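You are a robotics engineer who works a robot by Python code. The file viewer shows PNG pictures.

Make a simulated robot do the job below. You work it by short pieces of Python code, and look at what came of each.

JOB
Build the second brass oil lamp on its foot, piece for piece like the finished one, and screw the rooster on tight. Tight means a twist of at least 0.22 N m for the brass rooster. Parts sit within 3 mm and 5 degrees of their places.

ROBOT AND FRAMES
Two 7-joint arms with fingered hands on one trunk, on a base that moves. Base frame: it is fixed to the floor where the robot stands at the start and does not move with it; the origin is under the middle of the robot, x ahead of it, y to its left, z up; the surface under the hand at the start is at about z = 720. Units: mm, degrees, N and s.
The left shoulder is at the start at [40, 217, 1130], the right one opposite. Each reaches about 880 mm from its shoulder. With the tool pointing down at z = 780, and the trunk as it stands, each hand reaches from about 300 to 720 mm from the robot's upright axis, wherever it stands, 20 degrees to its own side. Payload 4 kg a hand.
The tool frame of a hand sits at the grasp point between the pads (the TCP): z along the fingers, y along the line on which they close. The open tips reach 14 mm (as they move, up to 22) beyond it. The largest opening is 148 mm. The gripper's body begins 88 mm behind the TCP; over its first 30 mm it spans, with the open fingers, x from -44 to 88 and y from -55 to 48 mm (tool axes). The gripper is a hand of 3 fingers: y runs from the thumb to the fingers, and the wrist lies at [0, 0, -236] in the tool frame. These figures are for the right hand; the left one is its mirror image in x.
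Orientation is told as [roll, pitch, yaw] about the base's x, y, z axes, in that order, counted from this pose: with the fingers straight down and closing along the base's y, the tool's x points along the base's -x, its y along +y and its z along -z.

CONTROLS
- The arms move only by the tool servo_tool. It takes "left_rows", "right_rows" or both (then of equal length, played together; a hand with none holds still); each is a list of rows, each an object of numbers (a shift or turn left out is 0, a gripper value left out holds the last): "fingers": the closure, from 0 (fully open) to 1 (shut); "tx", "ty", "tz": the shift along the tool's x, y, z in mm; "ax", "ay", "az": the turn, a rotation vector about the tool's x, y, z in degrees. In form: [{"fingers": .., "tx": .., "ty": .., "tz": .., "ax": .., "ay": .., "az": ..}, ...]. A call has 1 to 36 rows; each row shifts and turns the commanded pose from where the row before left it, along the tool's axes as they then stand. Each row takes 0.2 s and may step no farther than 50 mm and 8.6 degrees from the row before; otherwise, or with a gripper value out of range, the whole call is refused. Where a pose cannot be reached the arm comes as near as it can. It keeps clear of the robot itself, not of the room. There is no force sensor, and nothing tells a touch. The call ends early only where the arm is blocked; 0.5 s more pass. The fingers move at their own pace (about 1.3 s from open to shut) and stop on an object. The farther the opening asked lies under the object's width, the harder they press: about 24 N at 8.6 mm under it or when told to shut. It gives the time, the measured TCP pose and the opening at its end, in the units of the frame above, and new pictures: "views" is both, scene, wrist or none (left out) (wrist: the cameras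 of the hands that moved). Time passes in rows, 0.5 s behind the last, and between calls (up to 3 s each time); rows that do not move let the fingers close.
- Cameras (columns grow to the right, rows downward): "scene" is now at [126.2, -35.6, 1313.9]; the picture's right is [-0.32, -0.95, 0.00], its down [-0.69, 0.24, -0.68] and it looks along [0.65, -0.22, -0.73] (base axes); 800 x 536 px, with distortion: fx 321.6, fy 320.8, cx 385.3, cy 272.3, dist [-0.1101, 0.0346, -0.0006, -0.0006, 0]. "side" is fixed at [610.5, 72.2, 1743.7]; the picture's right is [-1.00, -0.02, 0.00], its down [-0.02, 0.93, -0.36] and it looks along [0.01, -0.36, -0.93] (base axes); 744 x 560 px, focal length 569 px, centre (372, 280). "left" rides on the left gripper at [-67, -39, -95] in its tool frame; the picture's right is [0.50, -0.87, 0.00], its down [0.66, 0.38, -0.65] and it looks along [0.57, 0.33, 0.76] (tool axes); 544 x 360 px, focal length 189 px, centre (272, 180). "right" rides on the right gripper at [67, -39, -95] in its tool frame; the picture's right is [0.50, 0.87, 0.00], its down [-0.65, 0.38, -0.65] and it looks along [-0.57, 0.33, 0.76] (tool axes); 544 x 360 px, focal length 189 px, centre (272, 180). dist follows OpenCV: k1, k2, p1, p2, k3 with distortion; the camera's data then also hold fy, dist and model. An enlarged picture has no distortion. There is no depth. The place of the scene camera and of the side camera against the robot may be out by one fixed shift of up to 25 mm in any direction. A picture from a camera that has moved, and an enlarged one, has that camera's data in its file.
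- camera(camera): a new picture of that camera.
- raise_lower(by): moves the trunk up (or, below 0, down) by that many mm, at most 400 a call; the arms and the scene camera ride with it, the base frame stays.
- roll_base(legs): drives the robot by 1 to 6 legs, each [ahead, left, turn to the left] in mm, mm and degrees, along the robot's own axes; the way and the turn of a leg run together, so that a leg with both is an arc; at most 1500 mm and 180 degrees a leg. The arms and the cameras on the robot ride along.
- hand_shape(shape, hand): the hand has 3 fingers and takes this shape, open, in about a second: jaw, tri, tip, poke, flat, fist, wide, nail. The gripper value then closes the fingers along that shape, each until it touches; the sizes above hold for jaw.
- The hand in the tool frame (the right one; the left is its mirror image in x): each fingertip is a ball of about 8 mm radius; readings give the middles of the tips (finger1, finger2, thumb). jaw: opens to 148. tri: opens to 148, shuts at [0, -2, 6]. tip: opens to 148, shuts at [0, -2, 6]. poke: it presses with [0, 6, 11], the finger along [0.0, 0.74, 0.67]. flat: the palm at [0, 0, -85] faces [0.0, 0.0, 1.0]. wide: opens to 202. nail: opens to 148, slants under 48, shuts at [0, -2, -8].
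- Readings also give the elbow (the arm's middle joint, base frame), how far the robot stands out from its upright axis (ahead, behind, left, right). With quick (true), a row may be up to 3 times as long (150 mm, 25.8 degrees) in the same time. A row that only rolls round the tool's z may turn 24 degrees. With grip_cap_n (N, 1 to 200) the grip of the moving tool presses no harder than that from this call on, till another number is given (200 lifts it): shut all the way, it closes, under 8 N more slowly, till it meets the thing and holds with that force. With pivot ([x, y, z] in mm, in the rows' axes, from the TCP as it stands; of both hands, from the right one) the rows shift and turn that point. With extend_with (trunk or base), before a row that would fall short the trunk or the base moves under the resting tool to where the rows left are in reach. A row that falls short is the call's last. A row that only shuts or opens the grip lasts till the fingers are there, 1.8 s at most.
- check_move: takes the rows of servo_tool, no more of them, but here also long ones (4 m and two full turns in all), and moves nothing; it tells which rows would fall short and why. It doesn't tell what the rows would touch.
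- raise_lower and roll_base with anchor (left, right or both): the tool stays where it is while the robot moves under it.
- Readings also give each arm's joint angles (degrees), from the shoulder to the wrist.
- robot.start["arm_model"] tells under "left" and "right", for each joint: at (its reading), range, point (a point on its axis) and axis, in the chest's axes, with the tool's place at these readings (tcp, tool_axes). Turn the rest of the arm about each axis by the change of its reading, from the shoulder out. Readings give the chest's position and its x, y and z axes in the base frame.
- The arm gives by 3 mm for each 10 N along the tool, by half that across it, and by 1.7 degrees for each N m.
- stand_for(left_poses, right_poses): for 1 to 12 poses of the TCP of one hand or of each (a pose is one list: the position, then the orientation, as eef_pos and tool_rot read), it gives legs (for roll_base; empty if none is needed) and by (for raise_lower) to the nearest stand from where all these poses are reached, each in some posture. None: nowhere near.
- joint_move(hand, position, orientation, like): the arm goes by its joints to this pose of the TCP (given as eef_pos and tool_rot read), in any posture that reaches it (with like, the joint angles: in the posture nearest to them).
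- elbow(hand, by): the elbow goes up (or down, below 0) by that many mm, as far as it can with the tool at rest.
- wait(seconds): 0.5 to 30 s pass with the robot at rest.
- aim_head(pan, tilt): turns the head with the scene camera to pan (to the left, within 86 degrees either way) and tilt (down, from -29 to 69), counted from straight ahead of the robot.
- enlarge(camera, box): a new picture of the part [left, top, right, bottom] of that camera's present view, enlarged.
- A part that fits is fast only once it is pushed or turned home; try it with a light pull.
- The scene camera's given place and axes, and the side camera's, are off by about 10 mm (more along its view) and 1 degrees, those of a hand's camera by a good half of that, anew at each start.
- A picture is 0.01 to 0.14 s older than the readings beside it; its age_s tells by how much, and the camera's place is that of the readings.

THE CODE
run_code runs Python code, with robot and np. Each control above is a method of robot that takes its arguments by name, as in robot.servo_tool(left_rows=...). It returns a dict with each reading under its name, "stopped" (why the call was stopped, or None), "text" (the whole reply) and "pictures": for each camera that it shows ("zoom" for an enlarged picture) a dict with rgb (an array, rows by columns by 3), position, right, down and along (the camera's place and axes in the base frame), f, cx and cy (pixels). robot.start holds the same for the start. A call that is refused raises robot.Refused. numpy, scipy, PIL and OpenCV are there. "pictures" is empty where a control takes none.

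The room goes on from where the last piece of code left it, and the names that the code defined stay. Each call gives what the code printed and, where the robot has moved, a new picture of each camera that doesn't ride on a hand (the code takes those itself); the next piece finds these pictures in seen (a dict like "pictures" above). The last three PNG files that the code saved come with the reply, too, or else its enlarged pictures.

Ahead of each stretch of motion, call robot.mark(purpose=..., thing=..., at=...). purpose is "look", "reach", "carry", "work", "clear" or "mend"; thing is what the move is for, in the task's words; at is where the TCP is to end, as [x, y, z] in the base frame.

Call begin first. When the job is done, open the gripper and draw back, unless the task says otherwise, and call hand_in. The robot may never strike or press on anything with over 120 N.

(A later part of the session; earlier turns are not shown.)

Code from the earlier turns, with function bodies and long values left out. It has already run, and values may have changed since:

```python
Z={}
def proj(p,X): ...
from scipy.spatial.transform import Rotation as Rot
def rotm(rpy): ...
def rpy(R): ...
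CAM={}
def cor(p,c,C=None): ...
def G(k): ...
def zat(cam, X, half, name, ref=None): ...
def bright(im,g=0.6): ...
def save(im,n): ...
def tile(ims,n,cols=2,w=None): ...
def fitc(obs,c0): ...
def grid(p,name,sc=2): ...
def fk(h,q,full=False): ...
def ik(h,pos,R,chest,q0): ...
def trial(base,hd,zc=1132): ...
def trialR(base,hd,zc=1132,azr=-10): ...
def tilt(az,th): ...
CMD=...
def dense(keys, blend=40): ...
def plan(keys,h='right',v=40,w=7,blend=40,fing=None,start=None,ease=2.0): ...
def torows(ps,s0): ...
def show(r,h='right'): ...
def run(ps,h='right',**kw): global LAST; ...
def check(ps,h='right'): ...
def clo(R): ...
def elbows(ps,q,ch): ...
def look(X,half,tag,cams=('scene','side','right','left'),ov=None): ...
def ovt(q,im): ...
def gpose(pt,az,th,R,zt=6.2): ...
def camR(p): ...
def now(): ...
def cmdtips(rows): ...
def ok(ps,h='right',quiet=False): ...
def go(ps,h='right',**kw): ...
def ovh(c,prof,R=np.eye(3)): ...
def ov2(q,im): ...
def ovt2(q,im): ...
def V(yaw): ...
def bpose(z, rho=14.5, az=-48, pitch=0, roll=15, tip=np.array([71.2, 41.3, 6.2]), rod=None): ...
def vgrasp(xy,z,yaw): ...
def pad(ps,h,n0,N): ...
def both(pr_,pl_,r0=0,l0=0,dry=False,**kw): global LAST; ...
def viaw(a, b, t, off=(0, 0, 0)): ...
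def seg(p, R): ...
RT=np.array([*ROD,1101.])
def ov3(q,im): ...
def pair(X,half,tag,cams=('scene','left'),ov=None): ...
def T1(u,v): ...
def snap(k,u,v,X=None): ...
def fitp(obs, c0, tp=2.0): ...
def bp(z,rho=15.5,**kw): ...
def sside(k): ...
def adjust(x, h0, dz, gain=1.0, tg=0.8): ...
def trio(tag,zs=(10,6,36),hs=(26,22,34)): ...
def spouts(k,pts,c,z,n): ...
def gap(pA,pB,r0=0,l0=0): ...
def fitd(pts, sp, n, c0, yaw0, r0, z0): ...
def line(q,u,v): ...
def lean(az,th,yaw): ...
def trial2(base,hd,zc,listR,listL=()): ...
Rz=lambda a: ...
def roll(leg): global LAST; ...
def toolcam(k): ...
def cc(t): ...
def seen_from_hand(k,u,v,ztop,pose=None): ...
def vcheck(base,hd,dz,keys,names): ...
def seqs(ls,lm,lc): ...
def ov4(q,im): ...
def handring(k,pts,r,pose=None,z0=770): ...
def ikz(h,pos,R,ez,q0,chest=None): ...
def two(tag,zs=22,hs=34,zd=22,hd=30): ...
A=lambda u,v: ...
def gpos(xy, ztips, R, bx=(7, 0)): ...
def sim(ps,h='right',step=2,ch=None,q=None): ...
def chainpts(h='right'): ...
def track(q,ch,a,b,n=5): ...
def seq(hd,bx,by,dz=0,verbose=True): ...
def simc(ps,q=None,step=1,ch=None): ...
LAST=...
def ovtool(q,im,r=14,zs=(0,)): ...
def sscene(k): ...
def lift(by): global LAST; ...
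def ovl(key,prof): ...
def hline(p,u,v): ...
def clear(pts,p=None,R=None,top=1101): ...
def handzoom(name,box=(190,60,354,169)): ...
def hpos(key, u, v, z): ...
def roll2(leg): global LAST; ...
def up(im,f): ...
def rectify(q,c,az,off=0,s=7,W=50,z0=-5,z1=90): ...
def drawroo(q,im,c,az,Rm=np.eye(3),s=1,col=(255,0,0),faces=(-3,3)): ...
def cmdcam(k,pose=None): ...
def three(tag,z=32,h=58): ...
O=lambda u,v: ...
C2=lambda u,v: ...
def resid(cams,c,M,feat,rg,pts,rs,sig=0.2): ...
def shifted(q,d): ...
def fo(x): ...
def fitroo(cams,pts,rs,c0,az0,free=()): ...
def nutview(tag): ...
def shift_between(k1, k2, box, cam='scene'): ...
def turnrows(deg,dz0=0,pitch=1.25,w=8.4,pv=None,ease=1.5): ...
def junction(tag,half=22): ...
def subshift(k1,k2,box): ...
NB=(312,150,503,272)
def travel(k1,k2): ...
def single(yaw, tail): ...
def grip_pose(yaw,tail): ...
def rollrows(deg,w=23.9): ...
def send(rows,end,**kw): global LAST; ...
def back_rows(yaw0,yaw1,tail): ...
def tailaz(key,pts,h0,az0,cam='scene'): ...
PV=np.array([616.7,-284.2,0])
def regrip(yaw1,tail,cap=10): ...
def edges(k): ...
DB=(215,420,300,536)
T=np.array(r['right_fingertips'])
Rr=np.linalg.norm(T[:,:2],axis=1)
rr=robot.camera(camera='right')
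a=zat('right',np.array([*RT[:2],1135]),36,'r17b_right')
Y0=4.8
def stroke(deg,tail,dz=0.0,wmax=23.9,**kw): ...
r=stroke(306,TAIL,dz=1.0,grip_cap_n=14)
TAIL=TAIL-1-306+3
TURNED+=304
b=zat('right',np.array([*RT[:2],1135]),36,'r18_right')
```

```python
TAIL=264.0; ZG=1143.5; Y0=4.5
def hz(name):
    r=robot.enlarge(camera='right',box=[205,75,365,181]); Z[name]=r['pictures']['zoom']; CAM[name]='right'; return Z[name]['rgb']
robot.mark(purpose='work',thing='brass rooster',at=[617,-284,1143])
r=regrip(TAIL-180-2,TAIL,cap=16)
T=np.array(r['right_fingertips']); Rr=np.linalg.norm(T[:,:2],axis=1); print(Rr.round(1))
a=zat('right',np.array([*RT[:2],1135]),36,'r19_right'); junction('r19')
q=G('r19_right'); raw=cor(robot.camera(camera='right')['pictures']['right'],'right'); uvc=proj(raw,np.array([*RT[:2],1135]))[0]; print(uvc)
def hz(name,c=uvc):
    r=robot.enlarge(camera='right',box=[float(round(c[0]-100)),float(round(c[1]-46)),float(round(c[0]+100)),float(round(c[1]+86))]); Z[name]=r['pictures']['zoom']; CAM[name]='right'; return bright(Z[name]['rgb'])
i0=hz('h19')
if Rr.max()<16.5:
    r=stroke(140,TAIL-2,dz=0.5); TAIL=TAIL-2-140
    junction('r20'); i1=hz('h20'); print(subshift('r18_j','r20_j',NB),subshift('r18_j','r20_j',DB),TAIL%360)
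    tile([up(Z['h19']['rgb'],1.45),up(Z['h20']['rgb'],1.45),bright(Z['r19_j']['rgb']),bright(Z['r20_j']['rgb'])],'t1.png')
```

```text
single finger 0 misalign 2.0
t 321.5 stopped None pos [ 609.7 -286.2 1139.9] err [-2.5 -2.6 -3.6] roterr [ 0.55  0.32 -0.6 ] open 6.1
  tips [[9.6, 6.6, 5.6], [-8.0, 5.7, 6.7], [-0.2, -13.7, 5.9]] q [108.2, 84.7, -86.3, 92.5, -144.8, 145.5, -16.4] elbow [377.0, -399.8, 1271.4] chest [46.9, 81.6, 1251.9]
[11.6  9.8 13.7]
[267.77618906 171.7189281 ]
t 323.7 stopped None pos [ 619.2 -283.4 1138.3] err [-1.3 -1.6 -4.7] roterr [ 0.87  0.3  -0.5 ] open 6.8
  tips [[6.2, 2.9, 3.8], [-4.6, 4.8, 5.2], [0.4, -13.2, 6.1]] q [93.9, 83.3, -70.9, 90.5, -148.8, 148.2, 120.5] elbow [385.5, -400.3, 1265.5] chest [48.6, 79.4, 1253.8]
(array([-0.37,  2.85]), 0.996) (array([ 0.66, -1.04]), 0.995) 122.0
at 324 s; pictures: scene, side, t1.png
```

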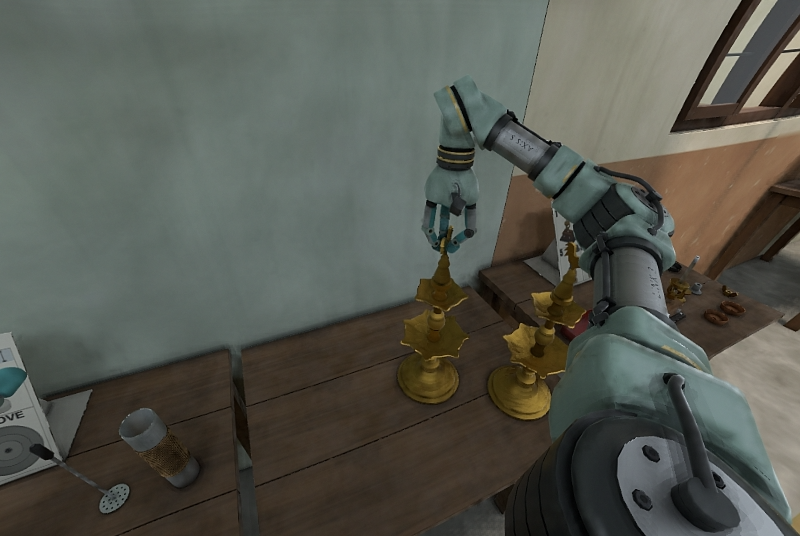

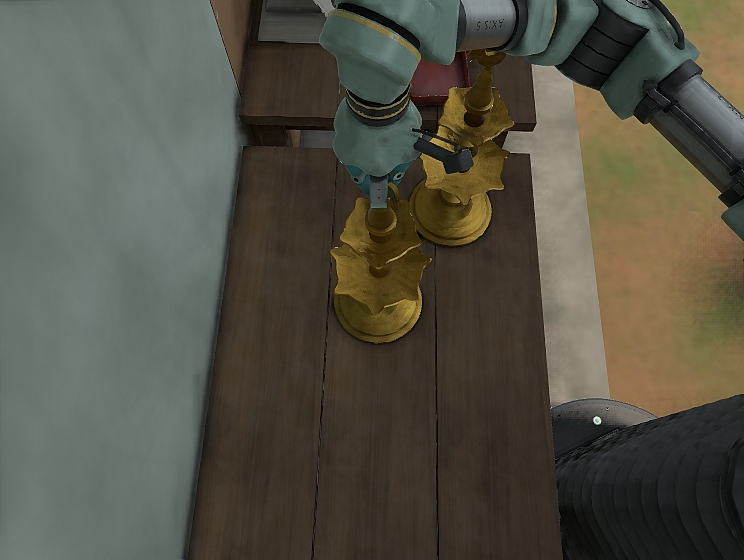

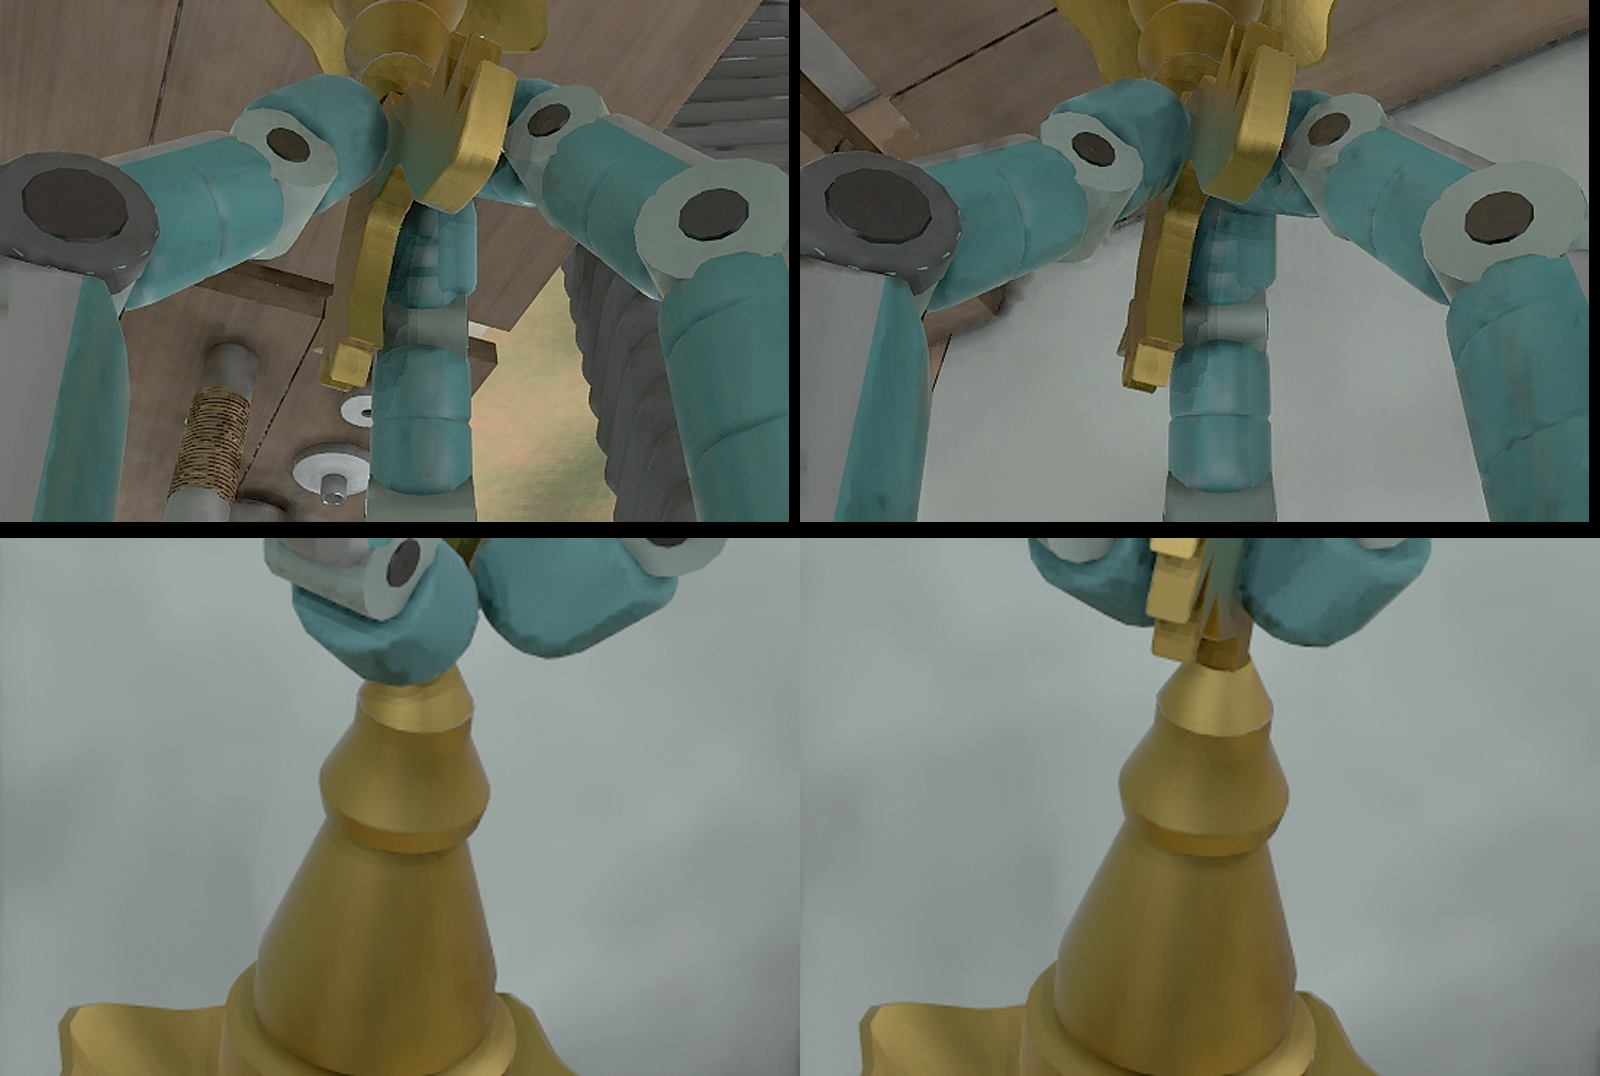

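```python
def lag(k0,k1):
    # turn of the plate in the grip between two fixed hand zooms (degrees, + = the plate stays behind)
    t,vt=subshift(k0,k1,TB); h,vh=subshift(k0,k1,HB); n,vn=subshift(k0,k1,NB2)
    print('tail',t,vt,'head',h,vh,'nut',n,vn); return -(t[0]-h[0])/2.75
TB=(305,18,345,100); HB=(220,215,262,272); NB2=(235,0,300,50)
print(lag('h19','h20'))
def step(deg,name,ref,**kw):
    global TAIL
    p,R=CMD['right']; d=np.array([0,-1.,0]); N=max(2,int(np.ceil(abs(deg)/8.0))); R2=Rz(-deg)@R; c=p+R@(d*Y0)
    r=send([{'az':deg/N}]*N,(c-R2@(d*Y0),R2),pivot=[float(v) for v in d*Y0],**kw); hz(name); L=lag(ref,name); print('lag',round(L,1),'yaw',rpy(R2)[2].round(1)); return L
L=step(22,'h21','h20')
if L<4: L=step(22,'h22','h20')
junction('r22'); print(subshift('r20_j','r22_j',NB),subshift('r20_j','r22_j',DB))
k='h22' if 'h22' in Z else 'h21'; tile([up(Z['h20']['rgb'],1.45),up(Z[k]['rgb'],1.45)],'t1.png')
```

```text
tail [-13.77  -8.58] 0.913 head [ 18.11 -93.35] 0.618 nut [208.1  191.34] 0.44
11.592727272727272
t 324.8 stopped None pos [ 619.6 -286.4 1139.3] err [-1.5 -3.  -3.7] roterr [ 0.52  0.49 -0.7 ] open 6.7
  tips [[6.2, 2.9, 3.8], [-4.6, 4.8, 5.2], [0.4, -13.2, 6.1]] q [91.0, 83.2, -67.7, 90.4, -150.7, 149.7, 141.3] elbow [386.7, -392.6, 1263.2] chest [48.6, 79.5, 1253.8]
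tail [0.12 4.16] 0.887 head [-3.45  0.36] 0.55 nut [1.   1.07] 0.726
lag -1.3 yaw -80.0
t 326.1 stopped None pos [ 620.1 -286.7 1139. ] err [-1.  -1.6 -4. ] roterr [ 0.64  0.58 -0.2 ] open 6.2
  tips [[5.1, 2.9, 3.7], [-6.7, 3.5, 4.9], [0.4, -13.2, 6.1]] q [88.0, 83.1, -64.1, 90.3, -152.2, 151.0, 161.6] elbow [383.5, -397.0, 1261.0] chest [48.7, 79.3, 1253.8]
tail [-201.33  132.02] 0.726 head [-199.41  -52.97] 0.508 nut [-221.17  251.77] 0.573
lag 0.7 yaw -102.0
(array([-0.25,  0.87]), 0.997) (array([-0.2 , -0.14]), 0.997)
at 326 s; pictures: scene, side, t1.png
```

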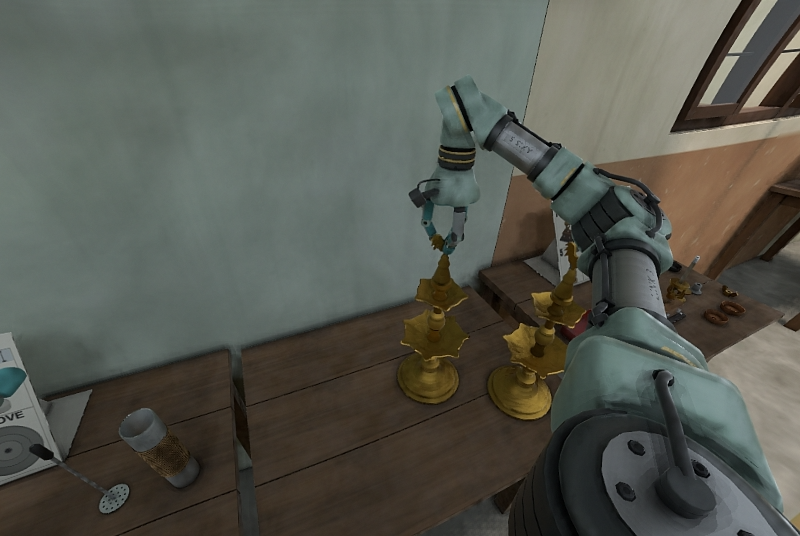

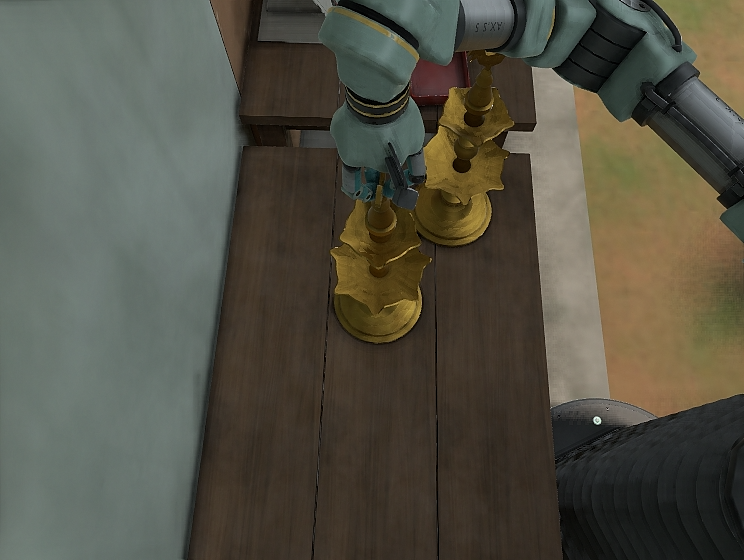

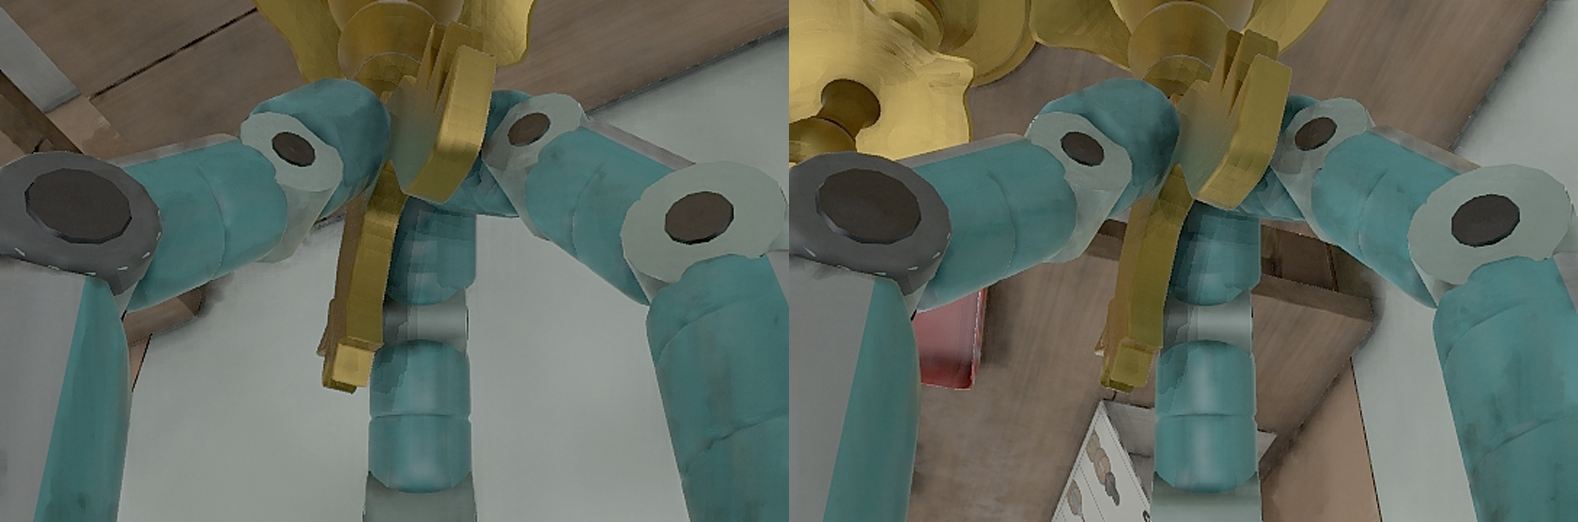

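```python
TAIL=81.0; ZG=1143.0; Y0=4.5
robot.mark(purpose='work',thing='brass rooster',at=[617,-284,1143])
r=regrip(TAIL-1,TAIL,cap=200)
T=np.array(r['right_fingertips']); print(np.linalg.norm(T[:,:2],axis=1).round(1))
LOG=[]
def rec(name):
    hz(name); r=LAST; e=np.degrees(Rot.from_matrix(rotm(r['right_tool_rot'])@CMD['right'][1].T).as_rotvec())
    LOG.append((name,round(rpy(CMD['right'][1])[2],1),e.round(2),(np.array(r['right_eef_pos'])-CMD['right'][0]).round(1),r['right_fingertips'],r['right_opening'])); print(LOG[-1])
def step(deg,name,**kw):
    p,R=CMD['right']; d=np.array([0,-1.,0]); N=max(2,int(np.ceil(abs(deg)/7.0))); R2=Rz(-deg)@R; c=p+R@(d*Y0)
    r=send([{'az':deg/N}]*N,(c-R2@(d*Y0),R2),pivot=[float(v) for v in d*Y0],**kw); rec(name); return r
rec('h23')
r=step(20,'h24')
def pairview(*ks): tile([up(Z[k]['rgb'],1.45) for k in ks],'t1.png')
pairview('h23','h24')
```

```text
single finger 0 misalign 1.0
t 332.5 stopped None pos [ 611.1 -285.9 1139.9] err [-1.2 -2.5 -3.1] roterr [ 0.64  0.19 -0.4 ] open 4.6
  tips [[5.9, 4.5, 5.4], [-5.2, 4.6, 5.1], [-0.1, -11.9, 6.3]] q [102.7, 84.9, -80.6, 92.7, -145.6, 146.0, -14.9] elbow [375.6, -405.1, 1268.7] chest [48.3, 79.5, 1253.2]
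[ 7.4  6.9 11.9]
('h23', np.float64(80.0), array([ 0.64,  0.19, -0.4 ]), array([-1.2, -2.5, -3.1]), [[5.9, 4.5, 5.4], [-5.2, 4.6, 5.1], [-0.1, -11.9, 6.3]], 4.6)
t 333.6 stopped None pos [ 612.2 -284.2 1138.6] err [-0.6 -2.2 -4.4] roterr [ 0.78  0.35 -0.4 ] open 4.5
  tips [[6.1, 4.1, 5.7], [-4.2, 5.0, 4.9], [-0.1, -11.9, 6.3]] q [100.3, 84.8, -77.9, 92.8, -145.9, 146.3, 5.1] elbow [375.2, -398.9, 1268.3] chest [48.3, 79.3, 1253.2]
('h24', np.float64(60.0), array([ 0.78,  0.35, -0.4 ]), array([-0.6, -2.2, -4.4]), [[6.1, 4.1, 5.7], [-4.2, 5.0, 4.9], [-0.1, -11.9, 6.3]], 4.5)
at 334 s; pictures: scene, side, t1.png
```

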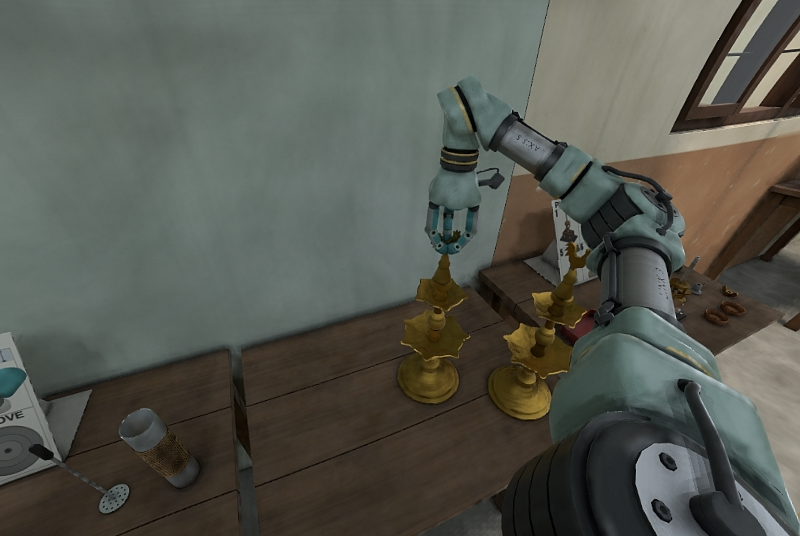

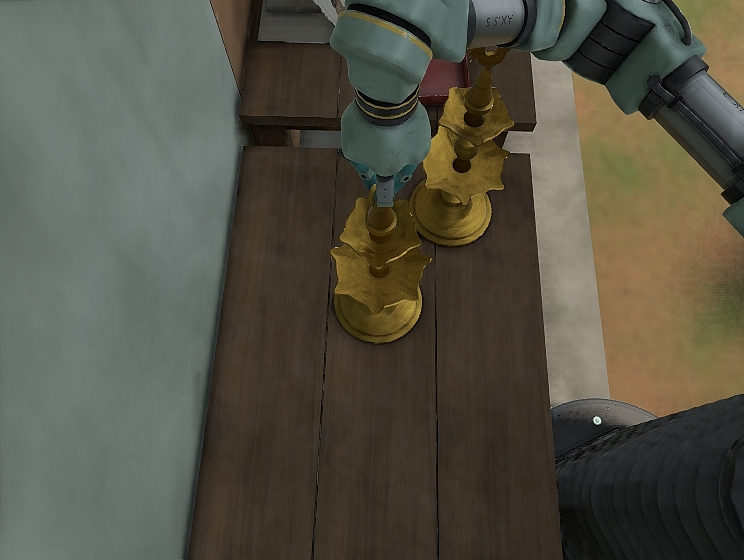

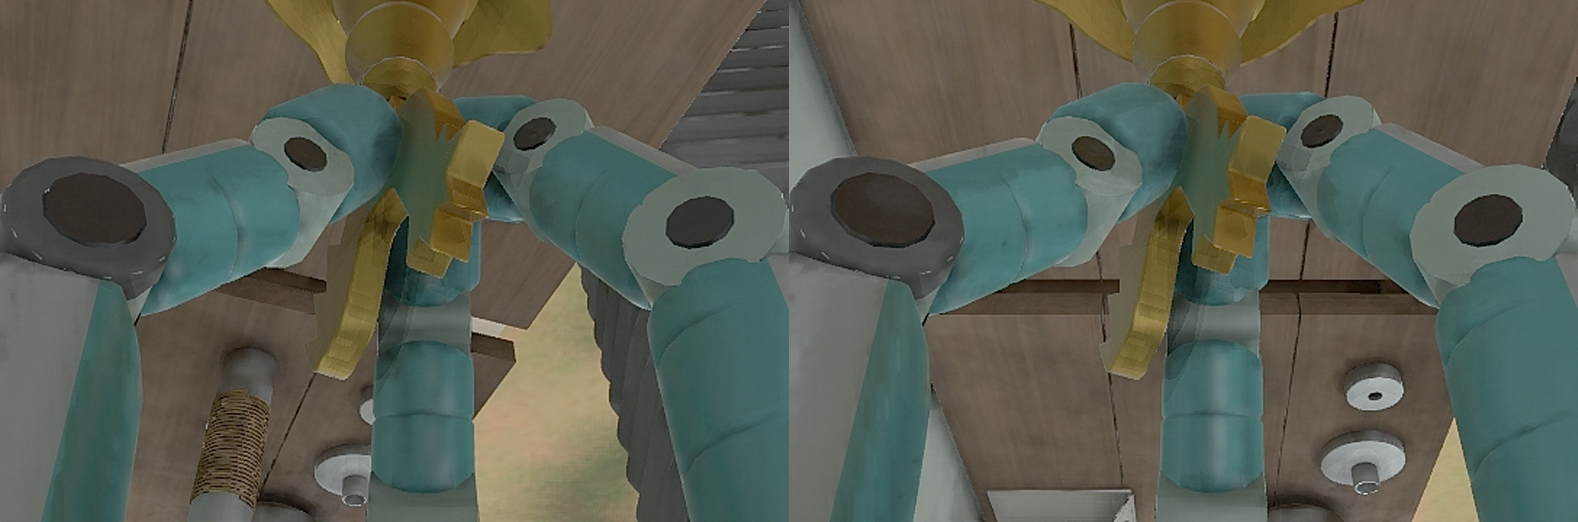

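```python
r=step(20,'h25'); pairview('h24','h25')
```

```text
t 334.7 stopped None pos [ 611.7 -282.7 1139.6] err [-2.1 -1.9 -3.4] roterr [ 0.6   0.37 -0.2 ] open 4.5
  tips [[6.1, 4.1, 5.7], [-5.0, 5.0, 5.3], [-0.1, -11.9, 6.3]] q [98.0, 84.5, -75.4, 92.8, -147.0, 147.2, 24.3] elbow [377.9, -403.6, 1265.2] chest [48.5, 79.5, 1253.2]
('h25', np.float64(40.0), array([ 0.6 ,  0.37, -0.2 ]), array([-2.1, -1.9, -3.4]), [[6.1, 4.1, 5.7], [-5.0, 5.0, 5.3], [-0.1, -11.9, 6.3]], 4.5)
at 335 s; pictures: scene, side, t1.png
```

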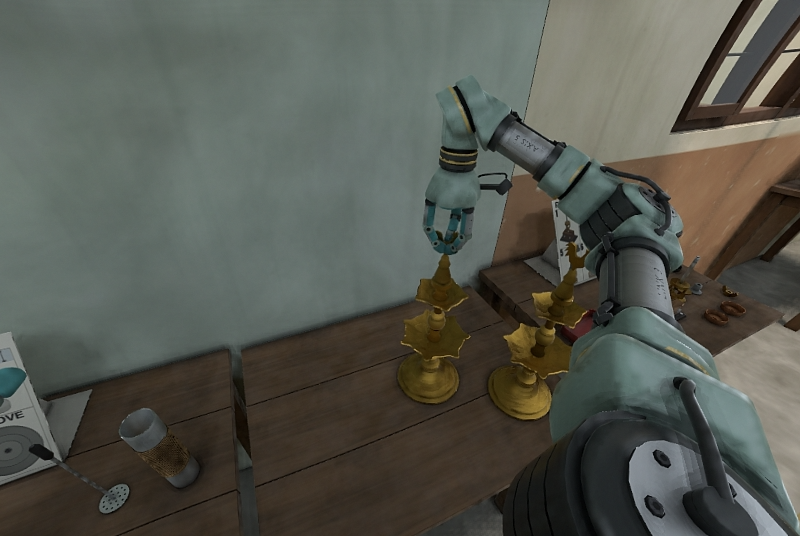

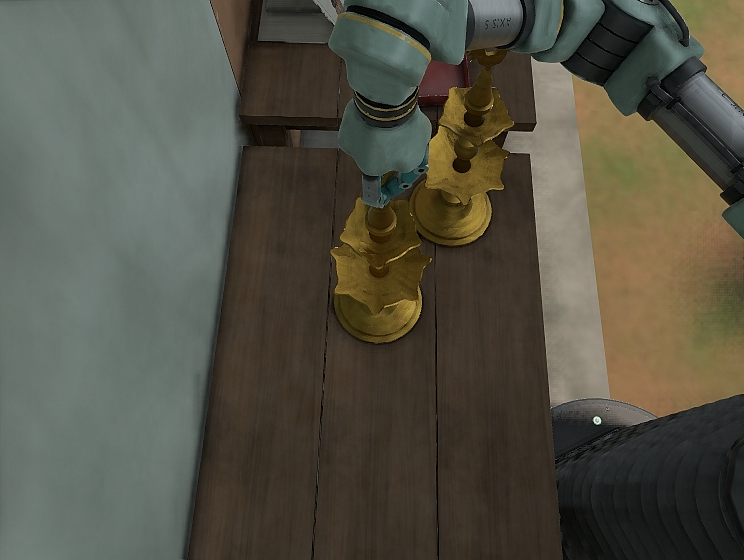

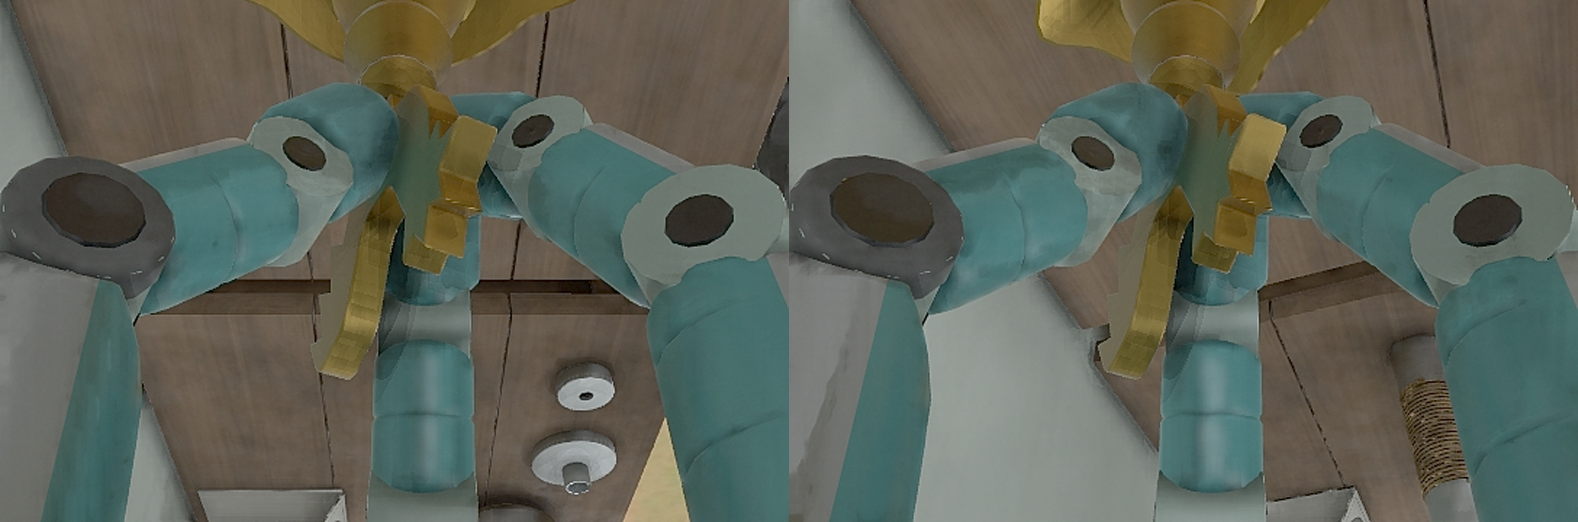

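```python
r=step(20,'h26'); pairview('h25','h26')
```

```text
t 335.8 stopped None pos [ 612.9 -282.3 1138.8] err [-2.3 -2.3 -4.2] roterr [ 0.72  0.36 -0.5 ] open 4.5
  tips [[6.1, 4.1, 5.7], [-5.0, 5.0, 5.3], [-0.1, -11.9, 6.3]] q [95.4, 84.1, -72.5, 92.4, -147.7, 147.8, 44.0] elbow [381.7, -399.7, 1266.2] chest [47.8, 79.2, 1253.1]
('h26', np.float64(20.0), array([ 0.72,  0.36, -0.5 ]), array([-2.3, -2.3, -4.2]), [[6.1, 4.1, 5.7], [-5.0, 5.0, 5.3], [-0.1, -11.9, 6.3]], 4.5)
at 336 s; pictures: scene, side, t1.png
```

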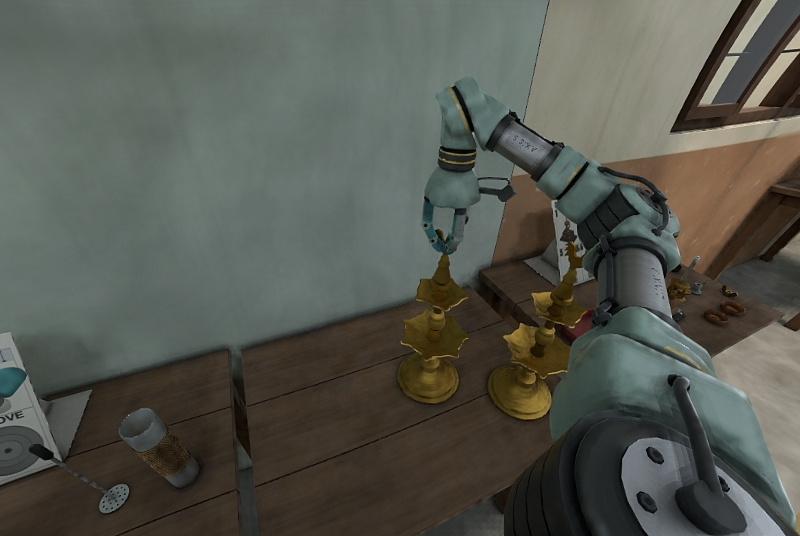

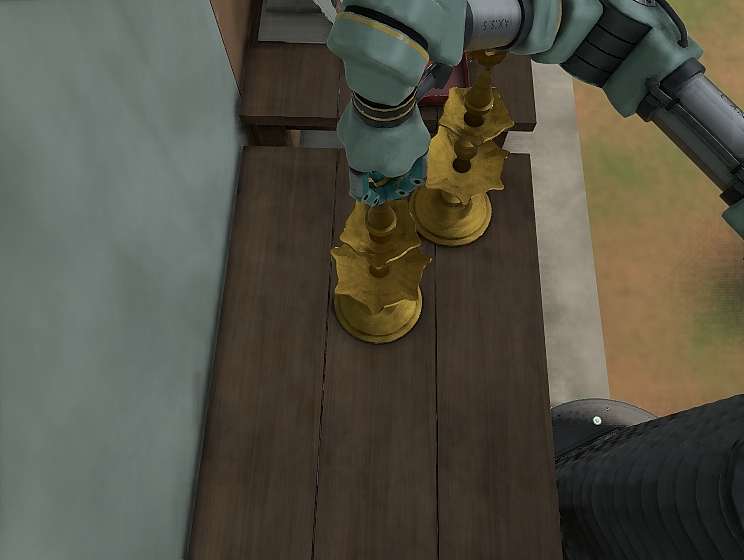

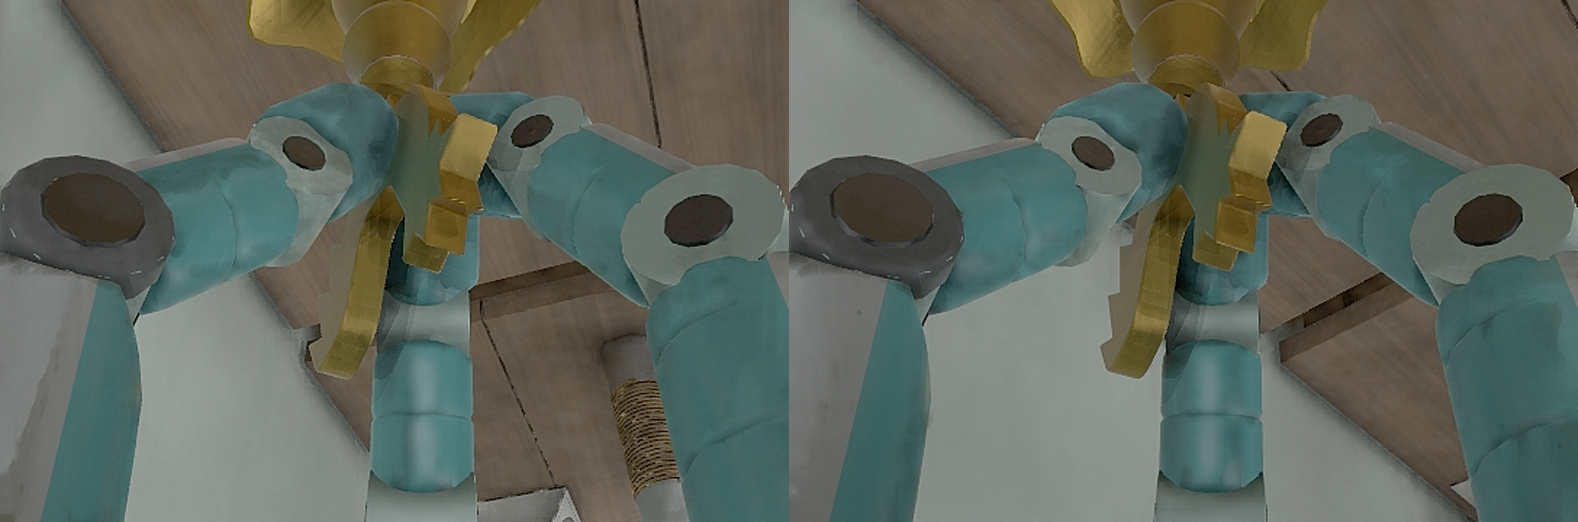

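```python
robot.mark(purpose='work',thing='brass rooster',at=[614,-280,1143])
r=step(20,'h27'); print(LOG[-1]); pairview('h26','h27')
```

```text
t 337.0 stopped None pos [ 615.8 -281.5 1138.8] err [-0.9 -1.8 -4.2] roterr [ 0.7  0.2 -0.7] open 4.2
  tips [[7.2, 2.9, 4.1], [-4.5, 3.6, 4.6], [0.5, -11.5, 6.2]] q [92.8, 83.8, -69.5, 92.2, -148.6, 148.4, 63.7] elbow [381.5, -400.7, 1262.0] chest [47.8, 79.1, 1253.2]
('h27', np.float64(0.0), array([ 0.7,  0.2, -0.7]), array([-0.9, -1.8, -4.2]), [[7.2, 2.9, 4.1], [-4.5, 3.6, 4.6], [0.5, -11.5, 6.2]], 4.2)
('h27', np.float64(0.0), array([ 0.7,  0.2, -0.7]), array([-0.9, -1.8, -4.2]), [[7.2, 2.9, 4.1], [-4.5, 3.6, 4.6], [0.5, -11.5, 6.2]], 4.2)
at 337 s; pictures: scene, side, t1.png
```

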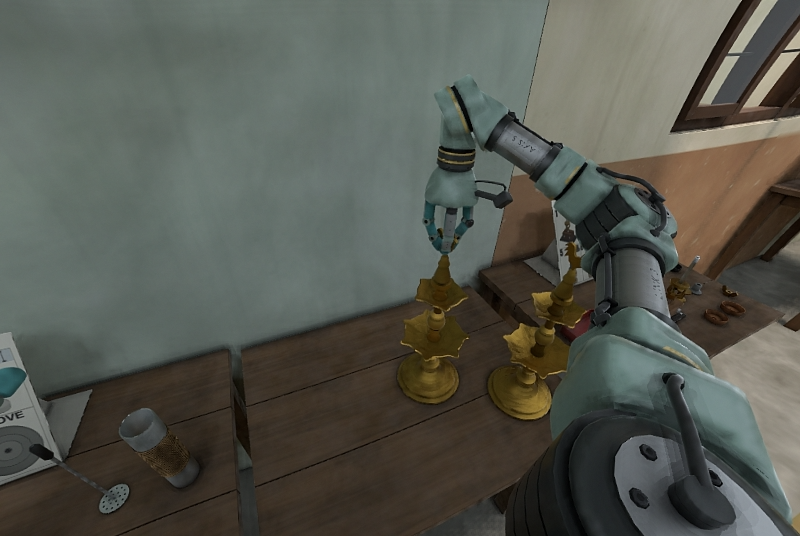

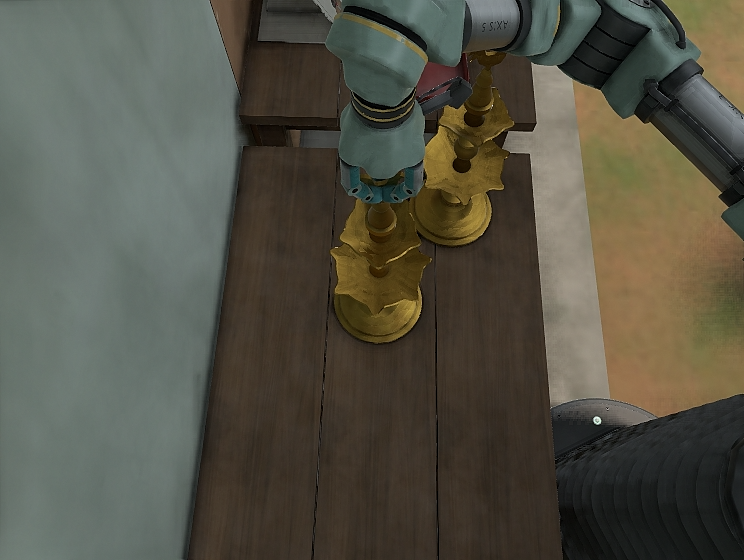

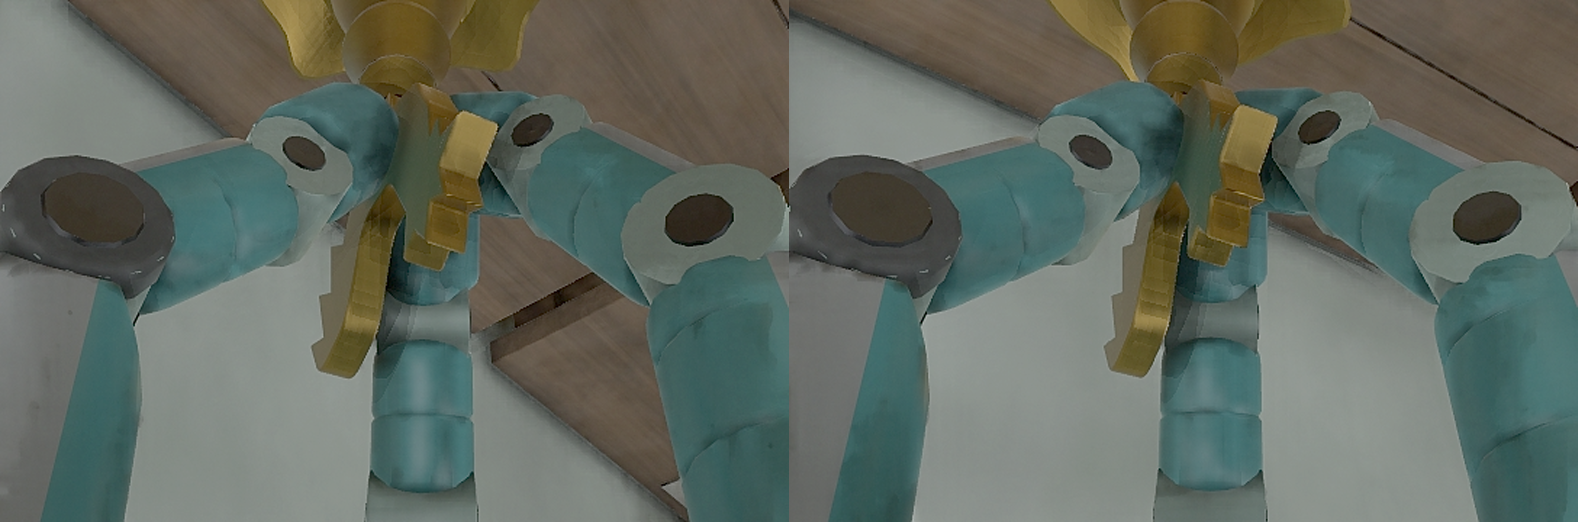

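```python
junction('j27')
r=step(10,'h28'); pairview('h27','h28')
```

```text
t 337.8 stopped None pos [ 616.1 -282.3 1140.3] err [-1.4 -2.5 -2.7] roterr [ 0.88  0.35 -0.4 ] open 4.3
  tips [[7.2, 2.9, 4.1], [-4.5, 3.6, 4.6], [0.5, -11.5, 6.2]] q [91.6, 83.7, -68.2, 91.8, -149.2, 149.0, 72.7] elbow [383.6, -399.3, 1262.5] chest [47.9, 79.4, 1253.2]
('h28', np.float64(-10.0), array([ 0.88,  0.35, -0.4 ]), array([-1.4, -2.5, -2.7]), [[7.2, 2.9, 4.1], [-4.5, 3.6, 4.6], [0.5, -11.5, 6.2]], 4.3)
at 338 s; pictures: scene, side, t1.png
```

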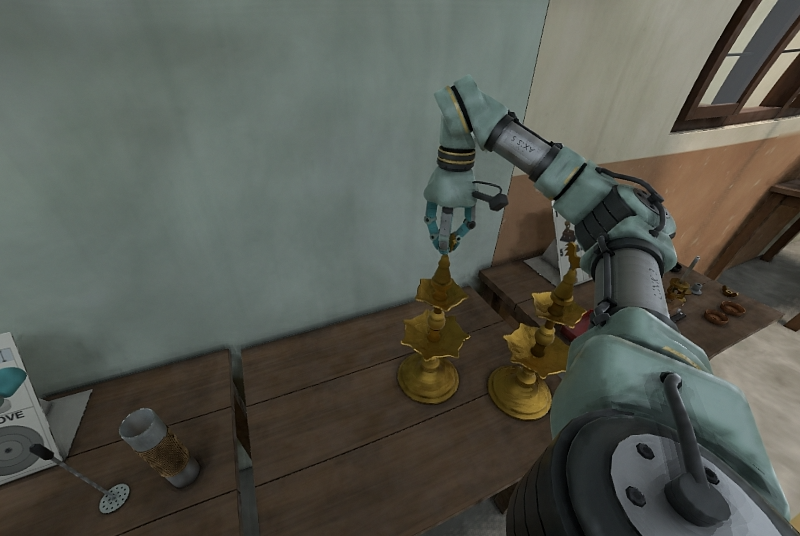

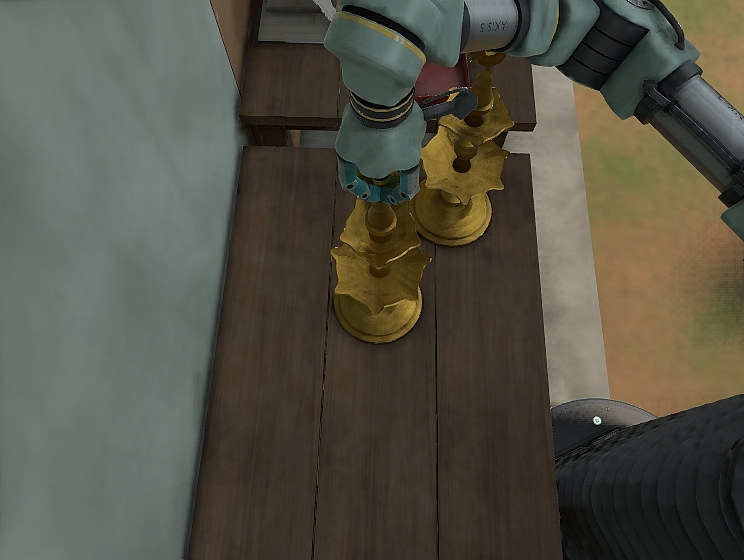

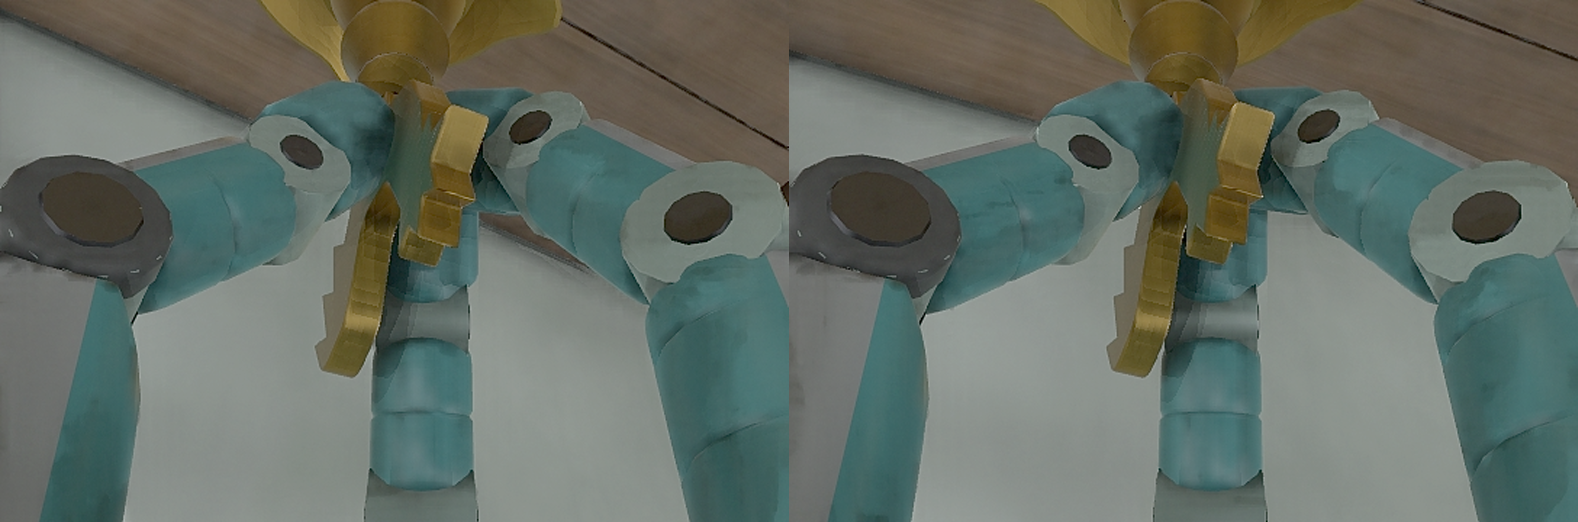

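```python
r=step(20,'h29'); pairview('h28','h29')
```

```text
t 339.0 stopped None pos [ 617.3 -282.7 1139.4] err [-1.7 -2.4 -3.6] roterr [ 0.78  0.35 -0.4 ] open 4.5
  tips [[7.1, 1.0, 5.3], [-4.5, 3.6, 4.6], [0.5, -11.5, 6.2]] q [91.9, 83.5, -68.8, 91.4, -148.7, 148.2, 93.1] elbow [383.6, -398.6, 1263.5] chest [49.2, 80.6, 1254.8]
('h29', np.float64(-30.0), array([ 0.78,  0.35, -0.4 ]), array([-1.7, -2.4, -3.6]), [[7.1, 1.0, 5.3], [-4.5, 3.6, 4.6], [0.5, -11.5, 6.2]], 4.5)
at 339 s; pictures: scene, side, t1.png
```

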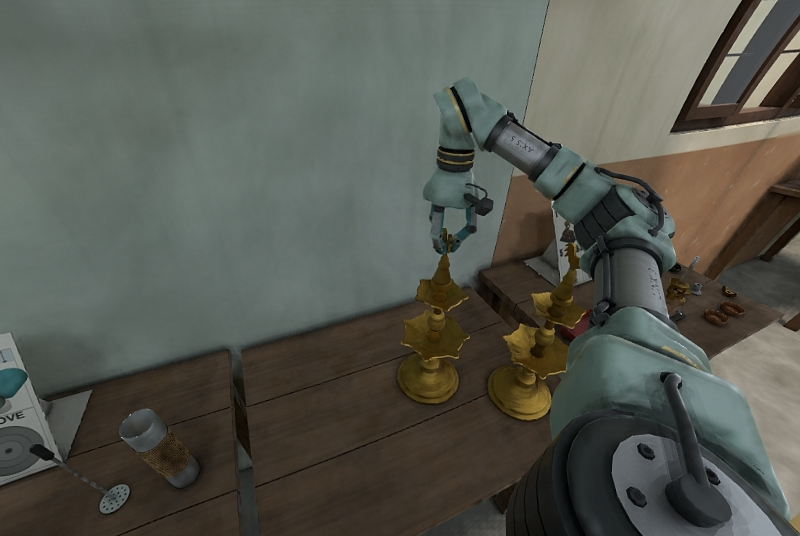

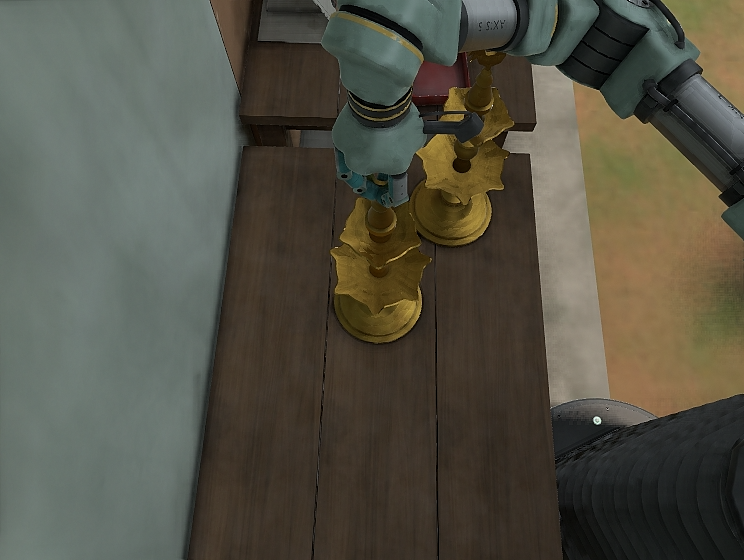

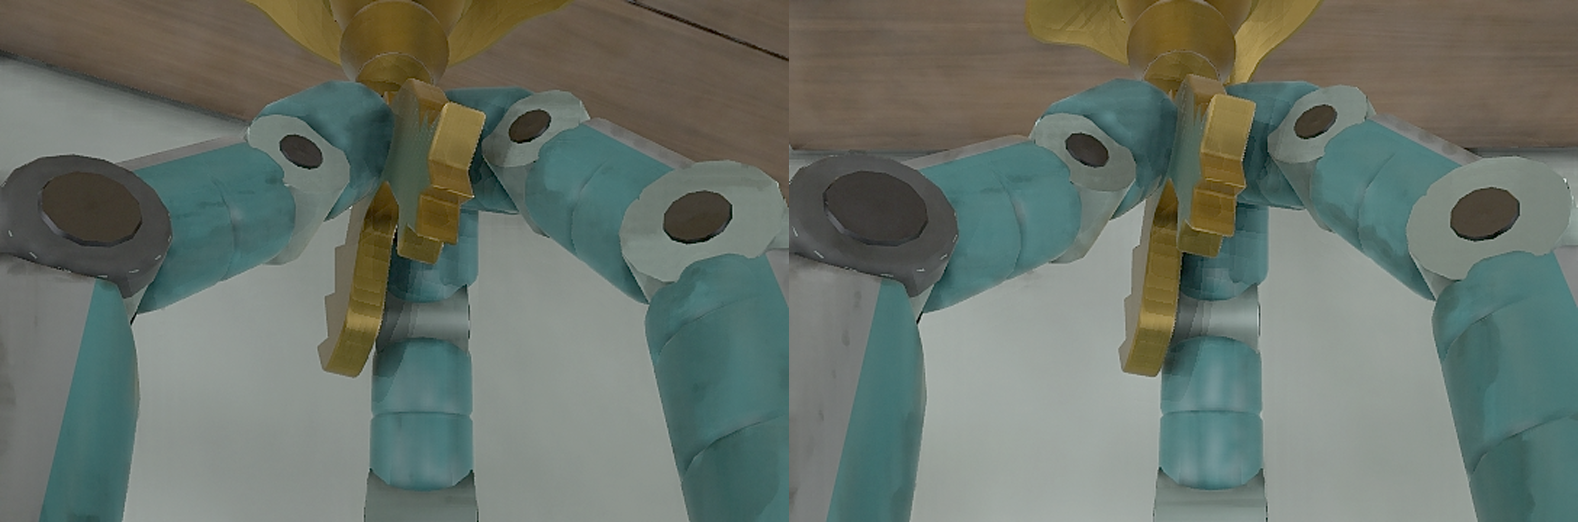

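```python
look0=zat('side',np.array([RT[0],RT[1],850.]),130,'pre30_side')
r=step(10,'h30'); pairview('h29','h30')
```

```text
t 339.9 stopped None pos [ 618.2 -281.7 1138.5] err [-1.4 -0.9 -4.5] roterr [ 0.5  -0.03 -0.4 ] open 4.1
  tips [[8.3, 1.8, 4.8], [-3.1, 3.4, 5.1], [0.0, -12.1, 5.4]] q [90.5, 83.5, -67.3, 91.5, -149.2, 148.3, 102.8] elbow [383.9, -398.3, 1265.0] chest [49.1, 80.9, 1254.7]
('h30', np.float64(-40.0), array([ 0.5 , -0.03, -0.4 ]), array([-1.4, -0.9, -4.5]), [[8.3, 1.8, 4.8], [-3.1, 3.4, 5.1], [0.0, -12.1, 5.4]], 4.1)
at 340 s; pictures: scene, side, t1.png
```

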